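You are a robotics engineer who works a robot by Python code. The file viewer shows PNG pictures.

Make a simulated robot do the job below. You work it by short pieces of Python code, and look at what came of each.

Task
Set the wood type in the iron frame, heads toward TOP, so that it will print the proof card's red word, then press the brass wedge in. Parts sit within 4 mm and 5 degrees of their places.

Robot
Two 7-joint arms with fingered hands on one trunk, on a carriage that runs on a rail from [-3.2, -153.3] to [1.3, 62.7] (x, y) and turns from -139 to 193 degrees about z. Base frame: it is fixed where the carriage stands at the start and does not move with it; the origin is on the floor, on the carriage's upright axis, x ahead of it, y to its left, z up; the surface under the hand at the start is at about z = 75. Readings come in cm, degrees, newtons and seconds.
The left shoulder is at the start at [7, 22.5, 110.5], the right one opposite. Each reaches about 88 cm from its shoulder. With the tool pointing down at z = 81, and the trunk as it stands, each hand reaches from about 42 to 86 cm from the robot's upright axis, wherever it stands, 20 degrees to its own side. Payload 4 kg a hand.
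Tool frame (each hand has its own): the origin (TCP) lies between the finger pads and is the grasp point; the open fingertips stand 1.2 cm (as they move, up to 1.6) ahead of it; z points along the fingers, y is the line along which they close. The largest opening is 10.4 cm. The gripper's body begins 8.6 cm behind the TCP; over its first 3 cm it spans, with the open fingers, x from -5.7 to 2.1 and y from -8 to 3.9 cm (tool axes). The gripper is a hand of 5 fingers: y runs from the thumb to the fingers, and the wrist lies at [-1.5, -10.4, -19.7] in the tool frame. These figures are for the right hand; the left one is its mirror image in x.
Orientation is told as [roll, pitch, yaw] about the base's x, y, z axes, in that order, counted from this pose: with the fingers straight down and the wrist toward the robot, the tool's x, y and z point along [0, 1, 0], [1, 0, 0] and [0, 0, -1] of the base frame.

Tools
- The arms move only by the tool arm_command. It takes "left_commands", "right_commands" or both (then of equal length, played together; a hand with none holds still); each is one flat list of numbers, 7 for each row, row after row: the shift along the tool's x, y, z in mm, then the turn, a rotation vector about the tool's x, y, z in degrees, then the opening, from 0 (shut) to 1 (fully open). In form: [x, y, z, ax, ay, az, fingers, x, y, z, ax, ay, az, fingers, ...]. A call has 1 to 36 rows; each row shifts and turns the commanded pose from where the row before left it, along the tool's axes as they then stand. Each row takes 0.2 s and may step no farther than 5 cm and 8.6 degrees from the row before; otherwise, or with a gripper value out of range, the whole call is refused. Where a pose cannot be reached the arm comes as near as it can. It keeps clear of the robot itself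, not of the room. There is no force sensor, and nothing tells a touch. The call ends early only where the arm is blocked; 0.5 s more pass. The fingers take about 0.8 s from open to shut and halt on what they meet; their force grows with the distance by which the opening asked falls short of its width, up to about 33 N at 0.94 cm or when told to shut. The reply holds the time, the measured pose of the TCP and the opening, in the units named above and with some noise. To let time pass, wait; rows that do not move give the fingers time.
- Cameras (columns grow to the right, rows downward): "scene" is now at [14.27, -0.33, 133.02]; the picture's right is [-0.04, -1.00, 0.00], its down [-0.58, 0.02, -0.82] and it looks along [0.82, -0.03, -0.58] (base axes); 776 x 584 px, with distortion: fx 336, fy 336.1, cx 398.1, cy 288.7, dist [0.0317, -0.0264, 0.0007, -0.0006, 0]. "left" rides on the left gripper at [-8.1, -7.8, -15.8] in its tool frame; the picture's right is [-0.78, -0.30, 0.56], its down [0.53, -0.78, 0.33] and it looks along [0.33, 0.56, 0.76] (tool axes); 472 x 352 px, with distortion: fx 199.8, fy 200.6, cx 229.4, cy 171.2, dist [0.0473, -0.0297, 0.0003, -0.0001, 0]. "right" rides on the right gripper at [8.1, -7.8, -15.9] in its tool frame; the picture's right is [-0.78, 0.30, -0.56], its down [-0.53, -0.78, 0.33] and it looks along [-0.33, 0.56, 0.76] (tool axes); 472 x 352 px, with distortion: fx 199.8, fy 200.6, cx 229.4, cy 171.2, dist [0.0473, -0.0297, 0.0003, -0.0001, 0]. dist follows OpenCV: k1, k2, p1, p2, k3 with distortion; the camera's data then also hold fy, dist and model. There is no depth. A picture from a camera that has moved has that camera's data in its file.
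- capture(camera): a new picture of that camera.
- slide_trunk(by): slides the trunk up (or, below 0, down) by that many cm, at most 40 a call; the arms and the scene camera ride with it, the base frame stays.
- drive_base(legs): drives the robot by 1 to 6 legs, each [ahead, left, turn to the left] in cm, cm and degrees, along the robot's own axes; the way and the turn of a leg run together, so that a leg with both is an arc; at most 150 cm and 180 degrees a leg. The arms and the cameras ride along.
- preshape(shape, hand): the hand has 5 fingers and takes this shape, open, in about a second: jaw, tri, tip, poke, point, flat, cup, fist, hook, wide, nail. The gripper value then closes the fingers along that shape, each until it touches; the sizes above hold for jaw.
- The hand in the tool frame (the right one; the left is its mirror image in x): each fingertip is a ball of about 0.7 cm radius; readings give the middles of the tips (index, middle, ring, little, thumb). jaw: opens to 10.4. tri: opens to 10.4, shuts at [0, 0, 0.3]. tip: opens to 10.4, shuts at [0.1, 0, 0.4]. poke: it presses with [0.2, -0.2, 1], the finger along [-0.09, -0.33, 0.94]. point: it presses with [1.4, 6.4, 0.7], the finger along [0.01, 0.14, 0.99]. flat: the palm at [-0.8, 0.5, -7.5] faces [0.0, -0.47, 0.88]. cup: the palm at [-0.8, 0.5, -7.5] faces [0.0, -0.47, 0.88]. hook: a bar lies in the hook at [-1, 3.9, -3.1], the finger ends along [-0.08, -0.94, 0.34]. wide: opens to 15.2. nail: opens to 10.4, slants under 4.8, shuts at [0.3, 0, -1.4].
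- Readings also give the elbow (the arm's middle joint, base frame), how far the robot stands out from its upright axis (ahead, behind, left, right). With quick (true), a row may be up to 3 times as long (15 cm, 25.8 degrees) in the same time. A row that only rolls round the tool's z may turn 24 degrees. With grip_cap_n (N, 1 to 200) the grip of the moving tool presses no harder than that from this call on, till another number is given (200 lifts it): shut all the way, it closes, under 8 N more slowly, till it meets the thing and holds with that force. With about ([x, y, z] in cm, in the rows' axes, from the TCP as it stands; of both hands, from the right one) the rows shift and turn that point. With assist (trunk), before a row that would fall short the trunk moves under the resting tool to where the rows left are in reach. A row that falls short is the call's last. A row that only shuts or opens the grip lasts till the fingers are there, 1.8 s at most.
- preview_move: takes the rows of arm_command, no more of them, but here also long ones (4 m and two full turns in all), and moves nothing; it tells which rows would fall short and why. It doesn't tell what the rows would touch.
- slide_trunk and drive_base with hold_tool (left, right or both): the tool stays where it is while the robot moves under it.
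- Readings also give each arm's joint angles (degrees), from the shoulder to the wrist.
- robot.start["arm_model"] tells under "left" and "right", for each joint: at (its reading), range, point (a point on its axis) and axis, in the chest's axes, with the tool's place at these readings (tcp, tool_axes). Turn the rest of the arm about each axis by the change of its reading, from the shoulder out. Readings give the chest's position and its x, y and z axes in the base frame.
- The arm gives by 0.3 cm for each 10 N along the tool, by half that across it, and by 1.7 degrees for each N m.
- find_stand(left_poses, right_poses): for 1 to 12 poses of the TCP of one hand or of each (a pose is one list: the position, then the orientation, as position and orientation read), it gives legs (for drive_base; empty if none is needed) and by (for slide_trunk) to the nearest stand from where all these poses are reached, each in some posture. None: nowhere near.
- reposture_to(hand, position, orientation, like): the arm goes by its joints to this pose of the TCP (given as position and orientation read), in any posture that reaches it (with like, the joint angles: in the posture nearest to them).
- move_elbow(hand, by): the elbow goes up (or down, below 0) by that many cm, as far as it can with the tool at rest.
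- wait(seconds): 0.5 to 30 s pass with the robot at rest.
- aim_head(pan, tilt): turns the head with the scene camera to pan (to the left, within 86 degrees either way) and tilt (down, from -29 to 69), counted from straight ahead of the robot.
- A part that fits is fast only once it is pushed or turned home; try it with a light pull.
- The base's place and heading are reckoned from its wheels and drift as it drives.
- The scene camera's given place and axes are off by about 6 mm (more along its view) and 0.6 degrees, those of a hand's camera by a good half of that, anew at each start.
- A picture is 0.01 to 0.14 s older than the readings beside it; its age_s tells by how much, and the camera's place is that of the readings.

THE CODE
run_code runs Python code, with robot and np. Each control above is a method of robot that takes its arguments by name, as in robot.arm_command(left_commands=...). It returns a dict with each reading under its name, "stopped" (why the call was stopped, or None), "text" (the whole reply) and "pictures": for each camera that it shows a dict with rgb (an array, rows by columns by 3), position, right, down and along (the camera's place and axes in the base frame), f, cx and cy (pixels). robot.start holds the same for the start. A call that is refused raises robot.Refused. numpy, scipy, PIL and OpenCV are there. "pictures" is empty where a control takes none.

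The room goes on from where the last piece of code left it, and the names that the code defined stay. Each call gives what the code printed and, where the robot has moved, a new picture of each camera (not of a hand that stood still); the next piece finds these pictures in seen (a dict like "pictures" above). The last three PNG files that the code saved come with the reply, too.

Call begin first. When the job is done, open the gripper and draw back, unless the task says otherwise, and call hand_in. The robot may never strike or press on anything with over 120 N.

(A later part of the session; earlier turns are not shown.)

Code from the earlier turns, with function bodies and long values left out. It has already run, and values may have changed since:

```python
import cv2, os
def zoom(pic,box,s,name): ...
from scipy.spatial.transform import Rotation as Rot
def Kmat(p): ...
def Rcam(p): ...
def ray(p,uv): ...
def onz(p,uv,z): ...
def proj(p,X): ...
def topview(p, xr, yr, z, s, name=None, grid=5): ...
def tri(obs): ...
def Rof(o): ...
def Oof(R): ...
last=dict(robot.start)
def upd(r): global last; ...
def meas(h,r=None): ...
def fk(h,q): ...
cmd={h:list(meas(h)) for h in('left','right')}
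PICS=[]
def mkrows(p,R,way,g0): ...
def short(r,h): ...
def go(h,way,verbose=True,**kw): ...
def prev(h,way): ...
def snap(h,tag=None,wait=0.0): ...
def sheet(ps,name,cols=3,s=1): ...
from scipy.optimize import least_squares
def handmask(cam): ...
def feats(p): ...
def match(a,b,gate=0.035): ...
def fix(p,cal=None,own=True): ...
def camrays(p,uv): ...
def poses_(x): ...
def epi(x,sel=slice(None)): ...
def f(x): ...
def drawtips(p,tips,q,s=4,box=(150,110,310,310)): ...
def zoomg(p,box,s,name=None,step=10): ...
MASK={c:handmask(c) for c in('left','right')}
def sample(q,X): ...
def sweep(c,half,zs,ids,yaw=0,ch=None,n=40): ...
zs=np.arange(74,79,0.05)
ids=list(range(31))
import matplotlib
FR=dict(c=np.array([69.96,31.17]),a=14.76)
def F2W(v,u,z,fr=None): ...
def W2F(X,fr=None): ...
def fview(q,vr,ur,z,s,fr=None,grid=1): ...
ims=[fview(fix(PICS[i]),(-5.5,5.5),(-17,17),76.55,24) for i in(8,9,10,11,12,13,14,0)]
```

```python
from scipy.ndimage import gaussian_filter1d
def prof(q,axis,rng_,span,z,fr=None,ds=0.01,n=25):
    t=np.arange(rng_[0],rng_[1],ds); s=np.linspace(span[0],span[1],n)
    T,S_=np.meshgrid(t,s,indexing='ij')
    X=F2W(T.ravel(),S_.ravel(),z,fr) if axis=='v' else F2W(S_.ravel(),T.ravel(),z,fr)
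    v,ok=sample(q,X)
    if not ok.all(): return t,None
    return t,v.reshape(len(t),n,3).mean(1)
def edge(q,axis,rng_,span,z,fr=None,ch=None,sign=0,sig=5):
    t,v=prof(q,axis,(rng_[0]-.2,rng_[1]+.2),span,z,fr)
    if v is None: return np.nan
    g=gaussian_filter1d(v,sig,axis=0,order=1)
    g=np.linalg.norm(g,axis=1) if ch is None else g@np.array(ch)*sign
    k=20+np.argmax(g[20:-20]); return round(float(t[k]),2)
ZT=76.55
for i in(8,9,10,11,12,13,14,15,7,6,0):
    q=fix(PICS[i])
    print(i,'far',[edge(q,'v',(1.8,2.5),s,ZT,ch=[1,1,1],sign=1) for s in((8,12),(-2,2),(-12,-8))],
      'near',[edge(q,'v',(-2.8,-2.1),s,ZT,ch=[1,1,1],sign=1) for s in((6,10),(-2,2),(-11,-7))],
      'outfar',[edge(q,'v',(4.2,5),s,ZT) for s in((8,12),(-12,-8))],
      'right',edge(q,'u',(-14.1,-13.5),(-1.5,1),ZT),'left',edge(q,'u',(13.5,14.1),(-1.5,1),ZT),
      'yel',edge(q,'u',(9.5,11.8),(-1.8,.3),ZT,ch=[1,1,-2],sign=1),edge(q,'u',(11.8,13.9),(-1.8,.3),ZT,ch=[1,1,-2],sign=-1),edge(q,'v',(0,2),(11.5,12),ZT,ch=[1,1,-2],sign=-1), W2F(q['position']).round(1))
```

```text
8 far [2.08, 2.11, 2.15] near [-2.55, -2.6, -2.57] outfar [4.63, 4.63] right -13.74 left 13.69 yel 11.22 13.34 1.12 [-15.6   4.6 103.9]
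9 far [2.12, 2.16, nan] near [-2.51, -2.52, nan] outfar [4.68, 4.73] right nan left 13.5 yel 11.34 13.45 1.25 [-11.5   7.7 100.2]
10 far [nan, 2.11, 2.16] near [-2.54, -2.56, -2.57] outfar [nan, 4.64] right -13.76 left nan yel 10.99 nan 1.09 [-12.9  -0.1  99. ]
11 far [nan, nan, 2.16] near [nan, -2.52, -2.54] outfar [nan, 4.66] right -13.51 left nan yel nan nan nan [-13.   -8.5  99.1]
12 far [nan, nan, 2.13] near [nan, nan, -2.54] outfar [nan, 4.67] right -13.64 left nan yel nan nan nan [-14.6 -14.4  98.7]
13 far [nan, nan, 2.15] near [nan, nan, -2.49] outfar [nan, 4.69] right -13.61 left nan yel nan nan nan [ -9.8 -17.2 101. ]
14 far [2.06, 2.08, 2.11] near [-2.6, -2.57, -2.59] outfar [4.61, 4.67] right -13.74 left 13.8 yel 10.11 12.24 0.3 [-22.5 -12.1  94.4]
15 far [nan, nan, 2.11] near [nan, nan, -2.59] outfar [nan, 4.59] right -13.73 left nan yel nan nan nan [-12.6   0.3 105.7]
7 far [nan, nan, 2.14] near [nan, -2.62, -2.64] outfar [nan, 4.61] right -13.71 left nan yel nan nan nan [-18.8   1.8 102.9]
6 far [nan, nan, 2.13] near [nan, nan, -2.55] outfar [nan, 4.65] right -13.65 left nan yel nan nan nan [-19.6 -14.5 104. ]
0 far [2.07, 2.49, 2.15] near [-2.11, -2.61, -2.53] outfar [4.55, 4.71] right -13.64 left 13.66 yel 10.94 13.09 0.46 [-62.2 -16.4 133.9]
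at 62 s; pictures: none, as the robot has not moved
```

```python
FR=dict(c=F2W(-0.21,0.0,0)[:2],a=14.82); print(FR)
ZF=75.42; ZTAB=74.82
def crop(q,X,r=30,s=7):
    uv=proj(q,X)[0]; u,v=int(round(uv[0])),int(round(uv[1]))
    pad=cv2.copyMakeBorder(q['rgb'],r+60,r+60,r+60,r+60,cv2.BORDER_CONSTANT)
    if not(-50<u<q['rgb'].shape[1]+50 and -50<v<q['rgb'].shape[0]+50): return np.zeros((2*r*s,2*r*s,3),np.uint8),(0,0)
    c=pad[v+60:v+60+2*r,u+60:u+60+2*r]
    im=cv2.resize(c,None,fx=s,fy=s,interpolation=cv2.INTER_CUBIC)
    cv2.putText(im,'#%s'%q['id'],(5,15),0,.5,(0,255,0),1)
    return im,(u-r,v-r)
ims=[crop(fix(PICS[i]),X,35,6)[0] for i,X in[(6,(68.6,1.8,76)),(7,(68.6,1.8,76)),(7,(60.3,4.8,76)),(17,(58,-2,76)),(4,(58,-2,76)),(16,(60.3,4.8,76)),(20,(58.3,-24.5,76)),(21,(57,-35,76)),(21,(66,-38,76)),(22,(84.5,-31,76)),(22,(84,-43,76)),(21,(84.5,-31,76))]]
sheet(ims,'a.png',4)
ims=[crop(fix(PICS[i]),(88,-18.3,76),30,7)[0] for i in(3,4,5,18,19,20,23,24,27,29,30,0)]
sheet(ims,'b.png',4)
```

```text
{'c': array([69.75692969, 31.11649815]), 'a': 14.82}
at 62 s; pictures: a.png, b.png
```

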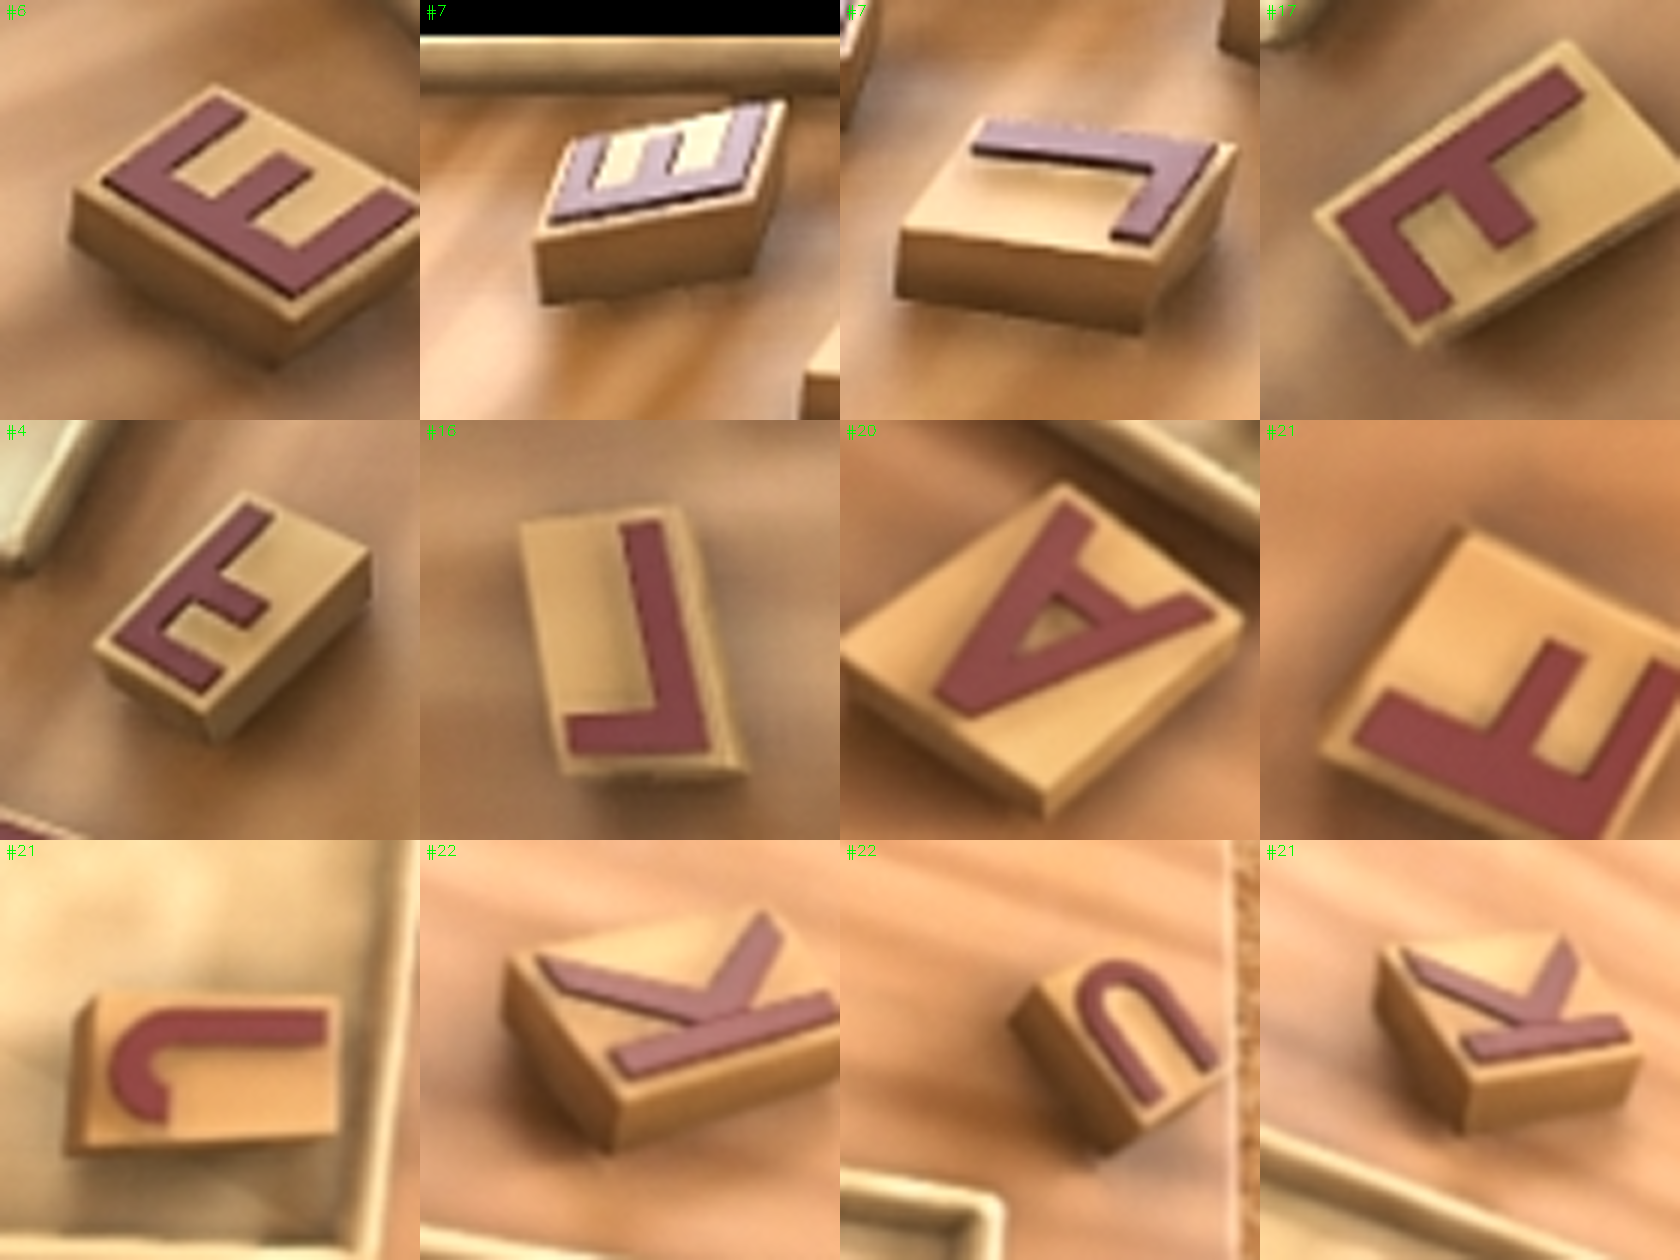

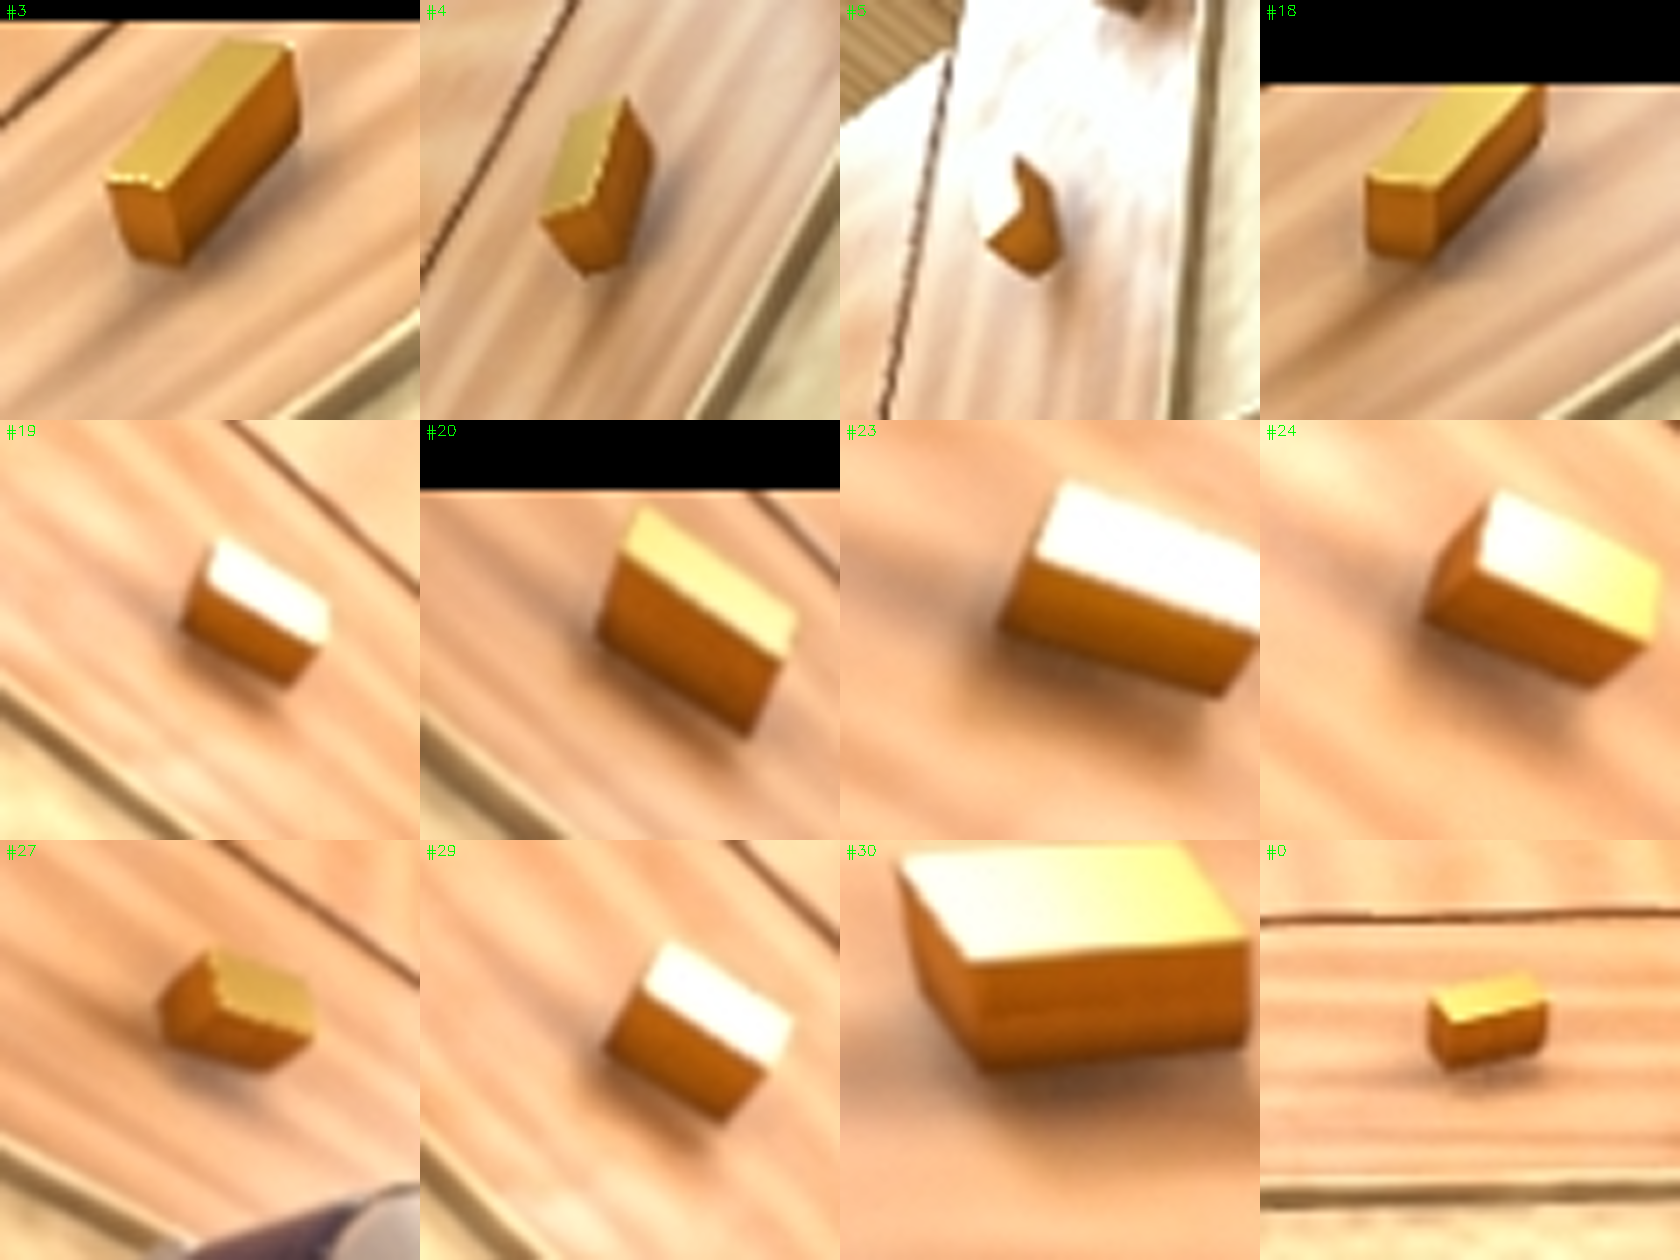

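```python
from scipy.ndimage import map_coordinates
def Rz(a): return Rot.from_euler('z',a,degrees=True).as_matrix()
def boxgeom(l,w,h):
    V=np.array([[sx*l/2,sy*w/2,z] for z in(0,h) for sx,sy in((1,1),(-1,1),(-1,-1),(1,-1))])
    F=[[4,5,6,7],[3,2,1,0],[0,1,5,4],[1,2,6,5],[2,3,7,6],[3,0,4,7]]
    return V,F
def visedges(V,F,cam):
    c=V.mean(0); E={}
    for f in F:
        n=np.cross(V[f[1]]-V[f[0]],V[f[2]]-V[f[1]]); n/=np.linalg.norm(n)
        m=V[f].mean(0)
        if n@(m-c)<0: n=-n
        d=cam-m; vis=n@d/np.linalg.norm(d)
        for a,b in zip(f,f[1:]+f[:1]): E.setdefault((min(a,b),max(a,b)),[]).append(vis)
    return [(e,v) for e,v in E.items() if max(v)>0.02]
def imgf(q):
    if 'f32' not in q: q['f32']=q['rgb'].astype(np.float32)
    return q['f32']
def samp(q,uv):
    uv=uv.astype(np.float32); return cv2.remap(imgf(q),uv[...,0],uv[...,1],cv2.INTER_CUBIC,borderMode=cv2.BORDER_REPLICATE)
def valid(q,uv,mask=None):
    H,W=q['rgb'].shape[:2]
    ok=(uv[:,0]>4)&(uv[:,0]<W-5)&(uv[:,1]>4)&(uv[:,1]<H-5)
    m=q.get('mask',MASK.get(q['cam']))
    if m is not None: ok[ok]&=m[uv[ok,1].round().astype(int),uv[ok,0].round().astype(int)]>0
    return ok
def redness(v):  # ~1 on inked face, ~0 on wood
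    return (v[...,1]-v[...,2])/(v.sum(-1)+30)
def edgeobs(q,V,F,rad,skip=None,nseg=2):
    out=[]
    for (a,b),vis in visedges(V,F,q['position']):
        if skip and skip(a,b,vis): continue
        if min(np.abs(vis))<0.12: continue
        for k in range(nseg):
            ts=0.12+0.76*(k+np.linspace(0.05,0.95,6))/nseg
            X=V[a]+ts[:,None]*(V[b]-V[a]); uv=proj(q,X)
            if not valid(q,uv).all(): continue
            d=uv[-1]-uv[0]
            if np.linalg.norm(d)<2: continue
            d/=np.linalg.norm(d); n=np.array([-d[1],d[0]])
            o=np.arange(-rad-1,rad+1.01,0.1)
            v=samp(q,uv[None]+o[:,None,None]*n).mean(1)
            g=np.linalg.norm(gaussian_filter1d(v,4,axis=0,order=1),axis=1)*10
            pk=[i for i in range(10,len(o)-10) if g[i]>g[i-1] and g[i]>=g[i+1] and g[i]>10]
            if not pk: continue
            i=max(pk,key=lambda i:np.sqrt(g[i])*np.exp(-(o[i]/rad)**2))
            out.append((q,a,b,ts.mean(),proj(q,[V[a]+ts.mean()*(V[b]-V[a])])[0]+o[i]*n,n,g[i]))
    return out
def fitmodel(model,x0,free,Q,rads=(3,2,1.5,1.2),skip=None,prior=None):
    x=np.array(x0,float); free=list(free)
    for rad in rads:
        V,F=model(x); obs=[]
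        for q in Q: obs+=edgeobs(q,V,F,rad,skip)
        if len(obs)<len(free)+1: return x,np.nan,len(obs)
        G={}
        for o in obs: G.setdefault(id(o[0]),[]).append(o)
        G=[(g[0][0],)+tuple(np.array([o[k] for o in g]) for k in range(1,7)) for g in G.values()]
        def f(y):
            xx=x.copy(); xx[free]=y; V,F=model(xx); r=[]
            for q,a,b,t,uv,n,g in G:
                r.append(((proj(q,V[a]+t[:,None]*(V[b]-V[a]))-uv)*n).sum(1)*np.minimum(1,g/30))
            if prior is not None: r.append((y-np.array(x0)[free])*np.array(prior)[free])
            return np.concatenate(r)
        s=least_squares(f,x[free],loss='cauchy',f_scale=0.35); x[free]=s.x
    return x,np.median(np.abs(s.fun)),len(obs)
def boxmodel(x):
    V,F=boxgeom(x[4],x[5],x[6]); return V@Rz(x[3]).T+x[:3],F
def drawmodel(q,V,F,r=35,s=6,col=(0,255,0)):
    im,(u0,v0)=crop(q,V.mean(0),r,s)
    for (a,b),vis in visedges(V,F,q['position']):
        uv=(proj(q,[V[a],V[b]])-[u0,v0]+.5)*s
        if np.abs(uv).max()<5000: cv2.line(im,tuple(uv[0].round().astype(int).tolist()),tuple(uv[1].round().astype(int).tolist()),col,1,cv2.LINE_AA)
    return im
QA=[fix(p) for p in PICS[:31]]
for q in QA: imgf(q)
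def fuse(Q,c,yaw,z,half=3.2,s=50):
    fr=dict(c=np.array(c[:2]),a=yaw); L=[];Wt=[]
    for q in Q:
        cs=F2W([2,2,-2,-2],[2,-2,2,-2],z,fr); uv=proj(q,cs)
        if not valid(q,uv).all(): continue
        ar=abs(np.cross(uv[1]-uv[0],uv[2]-uv[0])); d=q['position']-cs.mean(0)
        L.append(fview(q,(-half,half),(-half,half),z,s,fr,0).astype(float)); Wt.append(ar**2*(d[2]/np.linalg.norm(d))**4)
    im=(np.tensordot(Wt,L,1)/sum(Wt)).astype(np.uint8)
    for k in range(-3,4):
        for j in range(-3,4): cv2.drawMarker(im,(int((half-k)*s),int((half-j)*s)),(0,255,255),cv2.MARKER_CROSS,5,1)
    return im
init={'J':(66.3,-37.6,-82),'U':(84,-43,-135),'L':(60.2,4.9,0),'K':(84.5,-30.6,-50),'A':(58.2,-24.4,175),'F1':(58,-1.9,73),'F2':(56.6,-35,-120),'E':(68.3,1.8,195)}
sheet([fuse(QA,v[:2],v[2],77.05+(0.5 if k=='J' else 0)) for k,v in init.items()],'a.png',4)
```

```text
at 62 s; pictures: a.png
```

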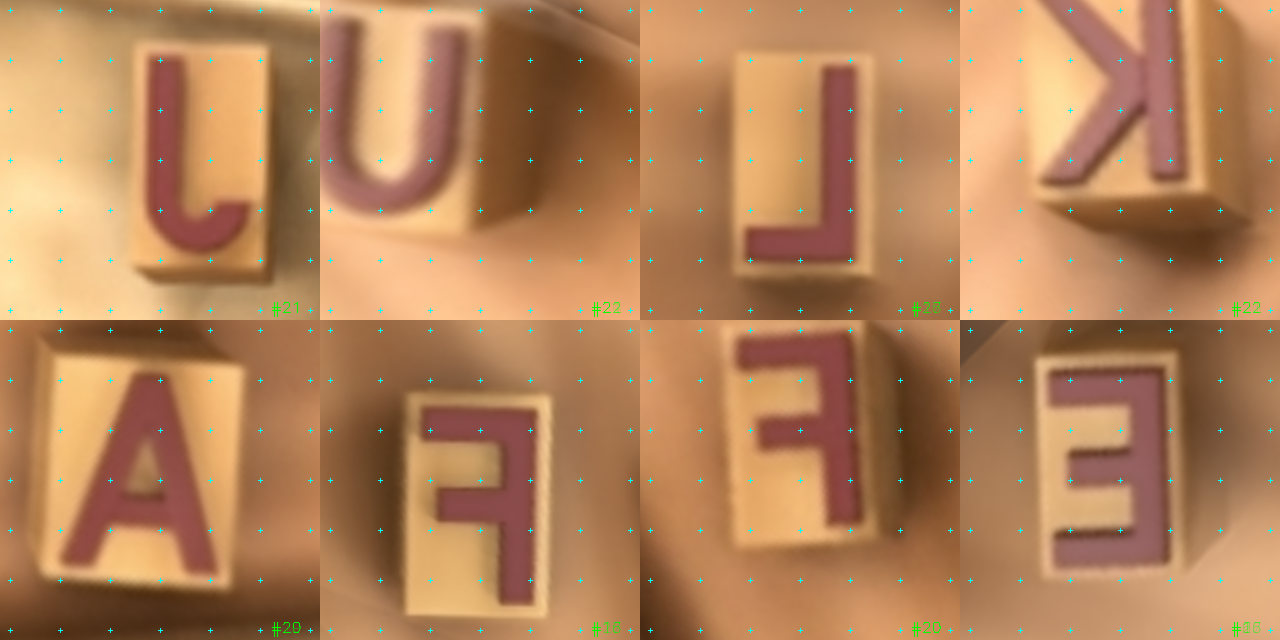

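```python
off={'J':(0.05,-0.85,0,2.7),'U':(0.9,1.8,-1,3.3),'L':(-0.05,-0.1,0,2.8),'K':(1.5,0.9,2,3.4),'A':(0.2,0.35,-3.5,3.8),'F1':(-0.5,0.05,0,2.85),'F2':(0.9,0.05,3,2.85),'E':(0.3,0.2,2,2.85)}
B={}; ims=[]
for k,v in init.items():
    o=off[k]; c=F2W(o[0],o[1],0,dict(c=np.array(v[:2]),a=v[2]))
    z0=ZTAB+(0.5 if k=='J' else 0)
    x,res,n=fitmodel(boxmodel,[c[0],c[1],z0,v[2]+o[2],4.4,o[3],2.1],[0,1,3,4,5,6],QA,rads=(2,1.5,1.2))
    B[k]=x; print(k,x.round(2),round(res,2),n)
    V,F=boxmodel(x)
    Qs=sorted([q for q in QA if valid(q,proj(q,V)).all()],key=lambda q:np.linalg.norm(q['position']-x[:3]))
    ims+=[drawmodel(q,V,F,40,5) for q in Qs[:2]]
sheet(ims,'a.png',4)
```

```text
J [ 65.54 -37.82  75.32 -82.55   4.51   2.63   2.11] 0.19 85
U [  84.7   -44.87   74.82 -139.46    4.43    3.31    2.01] 0.2 96
L [60.14  4.85 74.82 -0.64  4.45  2.79  2.08] 0.17 158
K [ 85.79 -31.4   74.82 -47.71   4.34   2.97   2.02] 0.18 131
A [ 58.05 -24.7   74.82 171.54   4.53   3.77   2.09] 0.11 88
F1 [57.84 -2.41 74.82 72.14  4.46  2.88  2.1 ] 0.17 144
F2 [  56.21  -35.78   74.82 -117.28    4.3     2.93    2.05] 0.16 54
E [ 68.08   1.49  74.82 196.46   4.35   2.9    2.06] 0.19 223
at 62 s; pictures: a.png
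```

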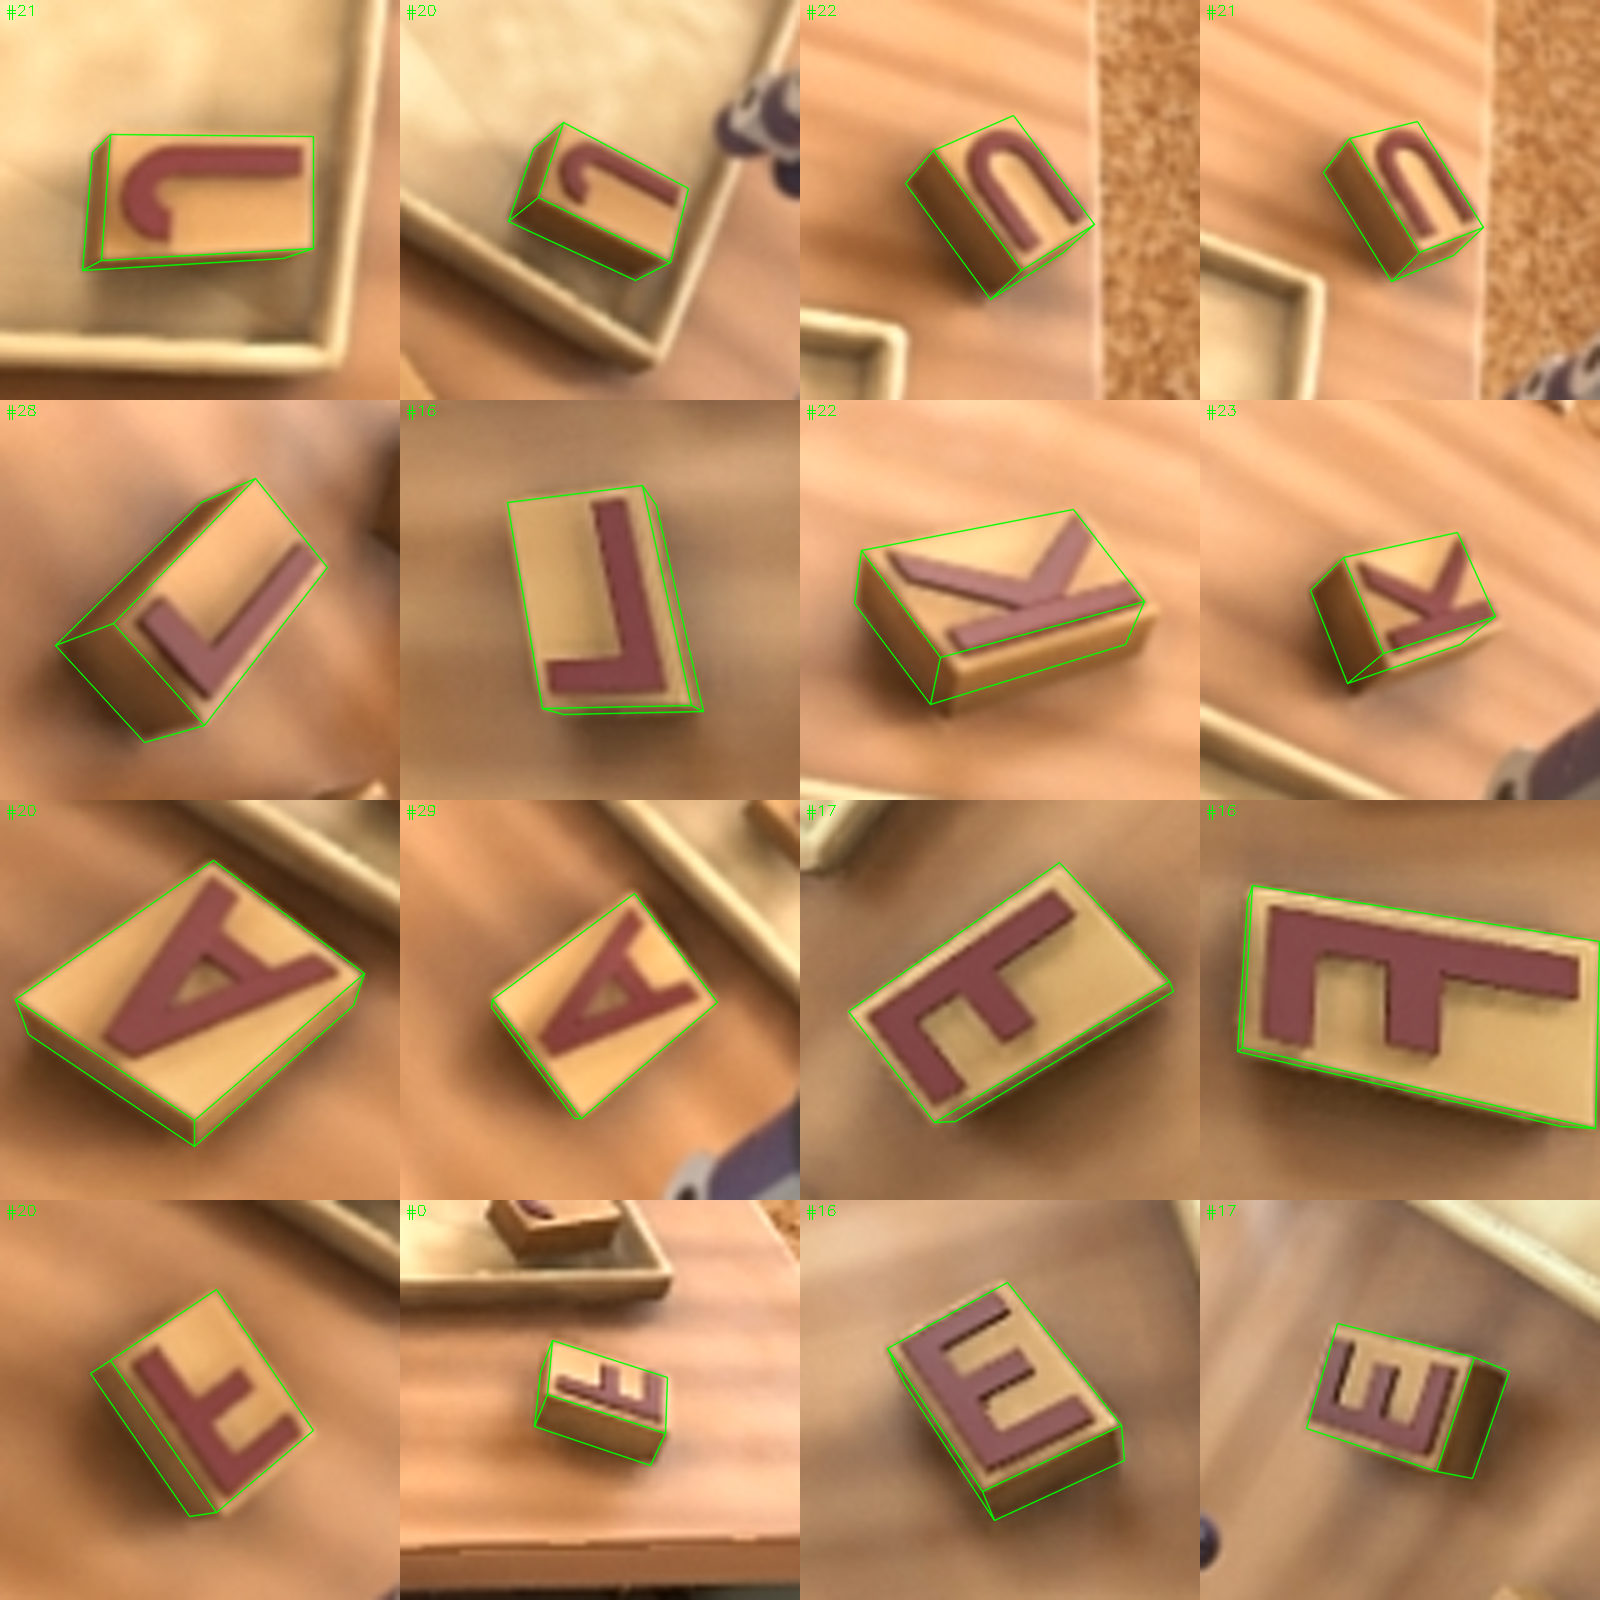

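```python
x0=B['K'].copy(); x0[:2]+=Rz(x0[3])[:2,:2]@[0,-0.22]; x0[5]=3.45; x0[4]=4.47; x0[6]=2.1
B['K'],res,n=fitmodel(boxmodel,x0,[0,1,3,5],QA,rads=(1.2,1.0)); print(B['K'].round(2),res,n)
def wedgemodel(x):
    # x,y,z,yaw,l,wtop,h,wbot,hknee
    l,wt,h,wb,hk=x[4:9]
    V=np.array([[sx*l/2,sy*w/2,z] for z,w in((0,wb),(h,wt),(hk,wt)) for sx,sy in((1,1),(-1,1),(-1,-1),(1,-1))])
    F=[[4,5,6,7],[3,2,1,0],[0,1,9,8],[8,9,5,4],[2,3,11,10],[10,11,7,6],[1,2,10,6,5,9],[3,0,8,4,7,11]]
    return V@Rz(x[3]).T+x[:3],F
q=QA[23]
c=onz(q,[(103.5,158.5),(137,171),(142,156),(109,148)],77.2); print(c.round(2))
topview(QA[30],(83,93),(-24,-13),77.2,50,'c.png',1);
skipw=lambda a,b,vis:(a>=8 and b>=8)
xw,res,n=fitmodel(wedgemodel,[88.6,-18.8,ZTAB,-72,4.3,2.1,2.4,1.6,1.2],[0,1,3,4,5,6,7],QA,rads=(4,3,2,1.5),skip=skipw); print(xw.round(2),res,n)
V,F=wedgemodel(xw)
sheet([drawmodel(QA[i],V,F,30,7) for i in(3,4,5,18,23,24,27,30)],'a.png',4)
for o in(0.6,0.5,0.43,0.35,0.25):
    r=go('left',[(None,None,o)],verbose=False); print(o,r['left_opening'],r['left_fingertips'])
```

```text
[ 85.59 -31.58  74.82 -47.31   4.47   3.46   2.1 ] 0.2124560144152125 147
[[ 87.6  -17.3   77.2 ]
 [ 88.56 -21.48  77.2 ]
 [ 91.72 -20.83  77.2 ]
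 [ 89.72 -16.86  77.2 ]]
[ 87.71 -18.75  74.82 -74.82   3.98   1.81   2.56   1.13   1.2 ] 0.24805841502942244 108
0.6 6.16 [[-0.76, 3.81, 0.33], [0.9, 3.79, 0.39], [2.49, -0.71, -5.54], [3.56, -0.84, -6.15], [-0.04, -3.77, 0.29]]
0.5 5.1 [[-0.77, 3.21, 0.44], [0.92, 3.3, 0.42], [2.49, -0.71, -5.54], [3.56, -0.84, -6.15], [-0.07, -3.4, 0.33]]
0.43 4.46 [[-0.78, 2.88, 0.38], [0.82, 2.91, 0.33], [2.49, -0.71, -5.54], [3.62, -0.8, -5.99], [0.02, -2.99, 0.28]]
0.35 3.54 [[-0.94, 2.51, 0.47], [0.93, 2.56, 0.45], [2.49, -0.71, -5.54], [3.64, -0.78, -6.23], [0.14, -2.55, 0.3]]
0.25 2.68 [[-0.74, 1.93, 0.27], [0.95, 1.77, 0.3], [2.53, -0.76, -5.59], [3.64, -0.78, -6.23], [-0.05, -1.69, 0.19]]
at 67 s; pictures: scene, left, c.png, a.png
```

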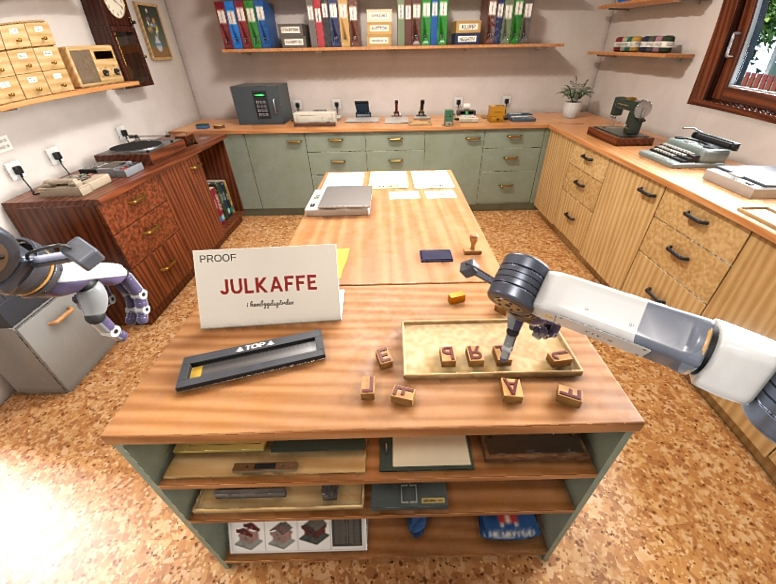

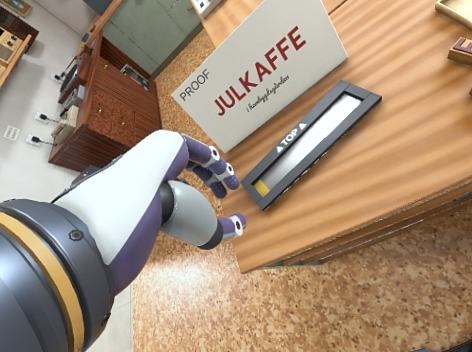

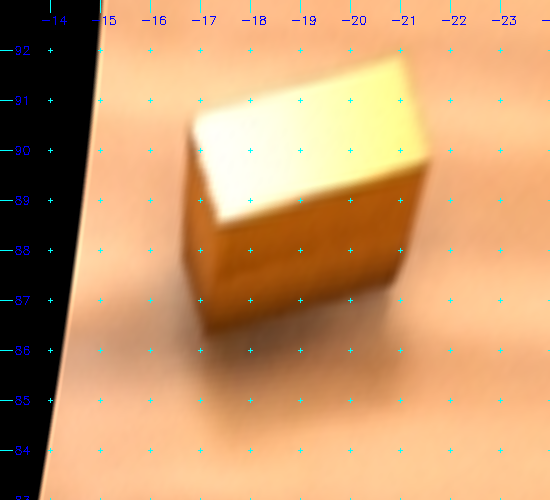

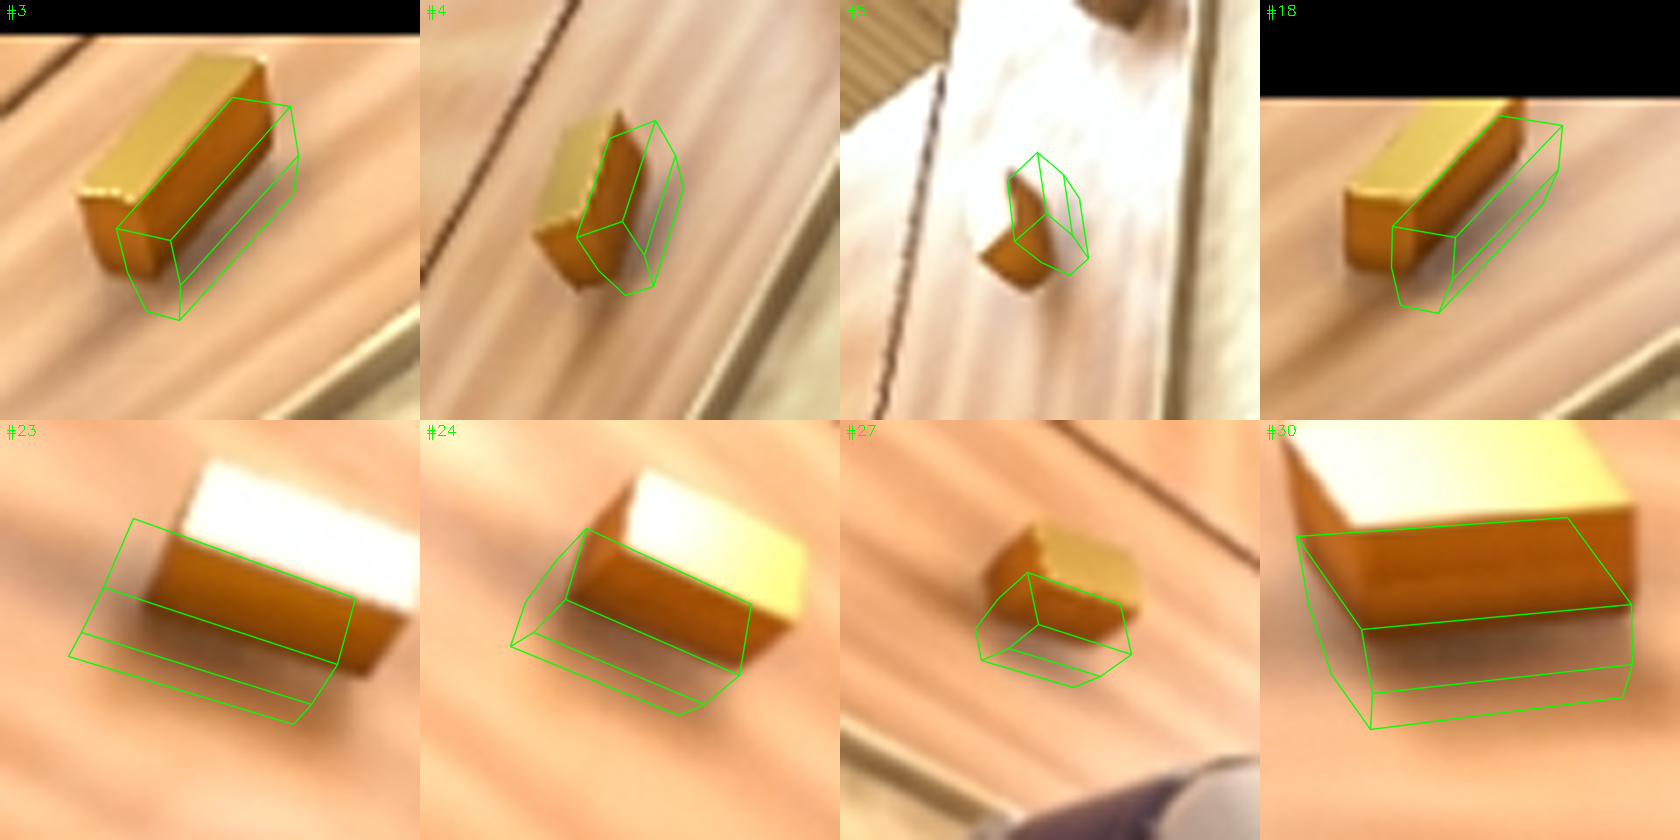

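```python
xw,res,n=fitmodel(wedgemodel,[89.7,-19.0,ZTAB,-74,4.3,2.1,2.5,1.6,1.2],[0,1,3,4,5,6,7],QA,rads=(3,2,1.5,1.2),skip=skipw); print(xw.round(2),res,n)
V,F=wedgemodel(xw)
sheet([drawmodel(QA[i],V,F,30,7) for i in(3,4,5,18,23,24,27,30)],'a.png',4)
print('rim',sweep((62.4,-3),(1,1),np.arange(75,78,.05),range(31)))
sheet([topview(QA[i],(52,74),(-48,-28),76.4,25,None,2) for i in(21,20,0)],'b.png',3)
```

```text
[ 89.91 -19.14  74.82 -74.26   4.32   2.26   2.61   1.85   1.2 ] 0.12514946775852884 170
rim (np.float64(76.3), np.float64(0.923), [0, 1, 2, 3, 4, 5, 15, 16, 17, 18, 19, 26, 27, 29])
at 67 s; pictures: a.png, b.png
```

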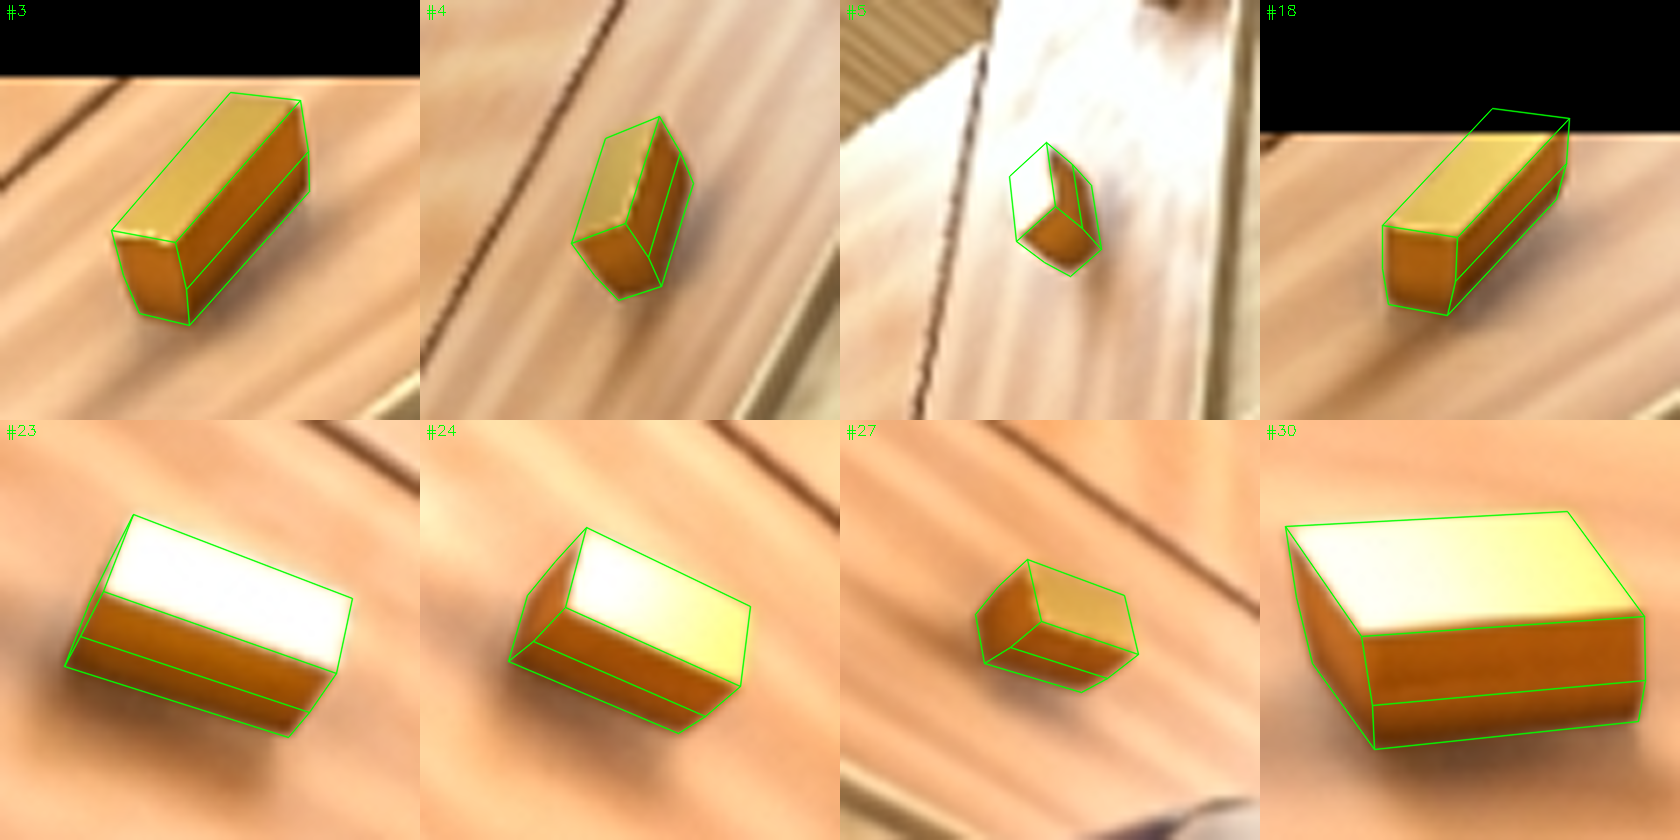

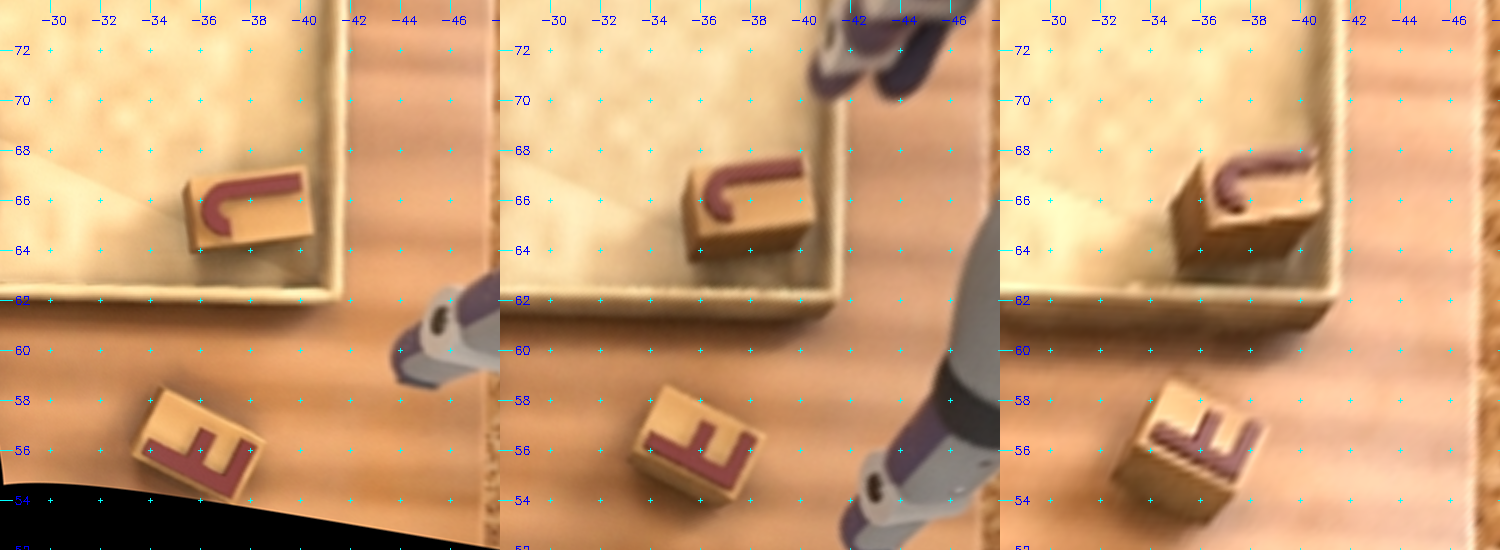

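```python
B['W']=xw.copy()
def mread(h,n=2):
    ps=[];Rs=[]
    for i in range(n):
        upd(robot.wait(seconds=0.5)); p,R=meas(h); ps.append(p); Rs.append(R)
    return np.mean(ps,0),Rot.from_matrix(np.array(Rs)).mean().as_matrix()
def perr(h,p,R,n=1):
    pm,Rm=mread(h,n); return pm-p,np.degrees(Rot.from_matrix(Rm@R.T).as_rotvec())
x=B['J']; pt=np.array([x[0]+0.1,x[1],81.5]); Rt=Rof([0,0,x[3]+90])
go('right',[([x[0],x[1],86],Rt,0.36),(pt,Rt)])
for i in range(6): e=perr('right',pt,Rt); print(e[0].round(2),e[1].round(1))
for k in range(3):
    e=perr('right',pt,Rt,2)
    go('right',[(cmd['right'][0]-e[0],Rot.from_rotvec(-np.radians(e[1])).as_matrix()@cmd['right'][1])],verbose=False)
    e=perr('right',pt,Rt,2); print('corr',e[0].round(2),e[1].round(1),(cmd['right'][0]-pt).round(2))
print(last['text'])
```

```text
right pos [65.48, -38.31, 81.46] ori [-0.3, -0.2, 7.4] open 3.92 q [71.0, 59.6, -78.3, 81.9, -110.8, 48.4, -160.6] stopped=None err [-0.16 -0.49 -0.04] [-0.3 -0.2 -0. ]
[-0.13 -0.5  -0.02] [-0.3 -0.2 -0. ]
[-0.13 -0.48 -0.01] [-0.3 -0.2 -0. ]
[-0.12 -0.48 -0.01] [-0.3 -0.2 -0. ]
[-0.13 -0.49 -0.01] [-0.3 -0.2 -0. ]
[-0.13 -0.49 -0.01] [-0.3 -0.2 -0. ]
[-0.13 -0.49 -0.01] [-0.3 -0.2 -0. ]
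corr [0.04 0.33 0.03] [ 0.1  0.2 -0.1] [0.13 0.49 0.01]
corr [0.1  0.02 0.06] [ 0.1  0.2 -0.1] [ 0.09  0.16 -0.03]
corr [-0.05  0.03 -0.02] [ 0.2 -0.3  0.5] [-0.03  0.13 -0.1 ]
clock: 80.3
left_position: [54.97, 39.89, 99.69]
left_orientation: [-0.3, 0.1, 0.0]
left_opening: 2.71
left_shape: tri
left_fingertips: [[-0.89, 2.02, 0.39], [0.85, 1.99, 0.48], [2.53, -0.76, -5.59], [3.75, -0.83, -6.11], [0.0, -2.12, 0.3]]
left_joint angles: [82.9, 76.1, -66.4, 106.0, 75.0, -74.2, 30.0]
left_elbow: [17.03, 55.35, 110.1]
right_position: [65.59, -37.79, 81.48]
right_orientation: [0.2, -0.3, 7.9]
right_opening: 3.92
right_shape: tri
right_fingertips: [[0.81, 2.59, 0.43], [-0.91, 2.69, 0.27], [-2.45, -0.71, -5.48], [-3.72, -0.8, -6.1], [0.01, -2.73, 0.26]]
right_joint angles: [70.8, 59.3, -78.1, 81.7, -110.2, 48.0, -161.1]
right_elbow: [25.51, -50.6, 104.77]
trunk travel left (down, up): [-60.0, 34.0]
robot x, y, heading: [-0.19, -0.34, -0.0]
stands out: [72.0, 22.8, 84.9, 175.5]
chest position: [0.02, -0.09, 110.75]
chest axes: [[1.0, 0.0, 0.0], [0.0, 1.0, 0.0], [0.0, 0.0, 1.0]]
head pan, tilt: [-2.1, 35.2]
at 80 s; pictures: scene, right
```

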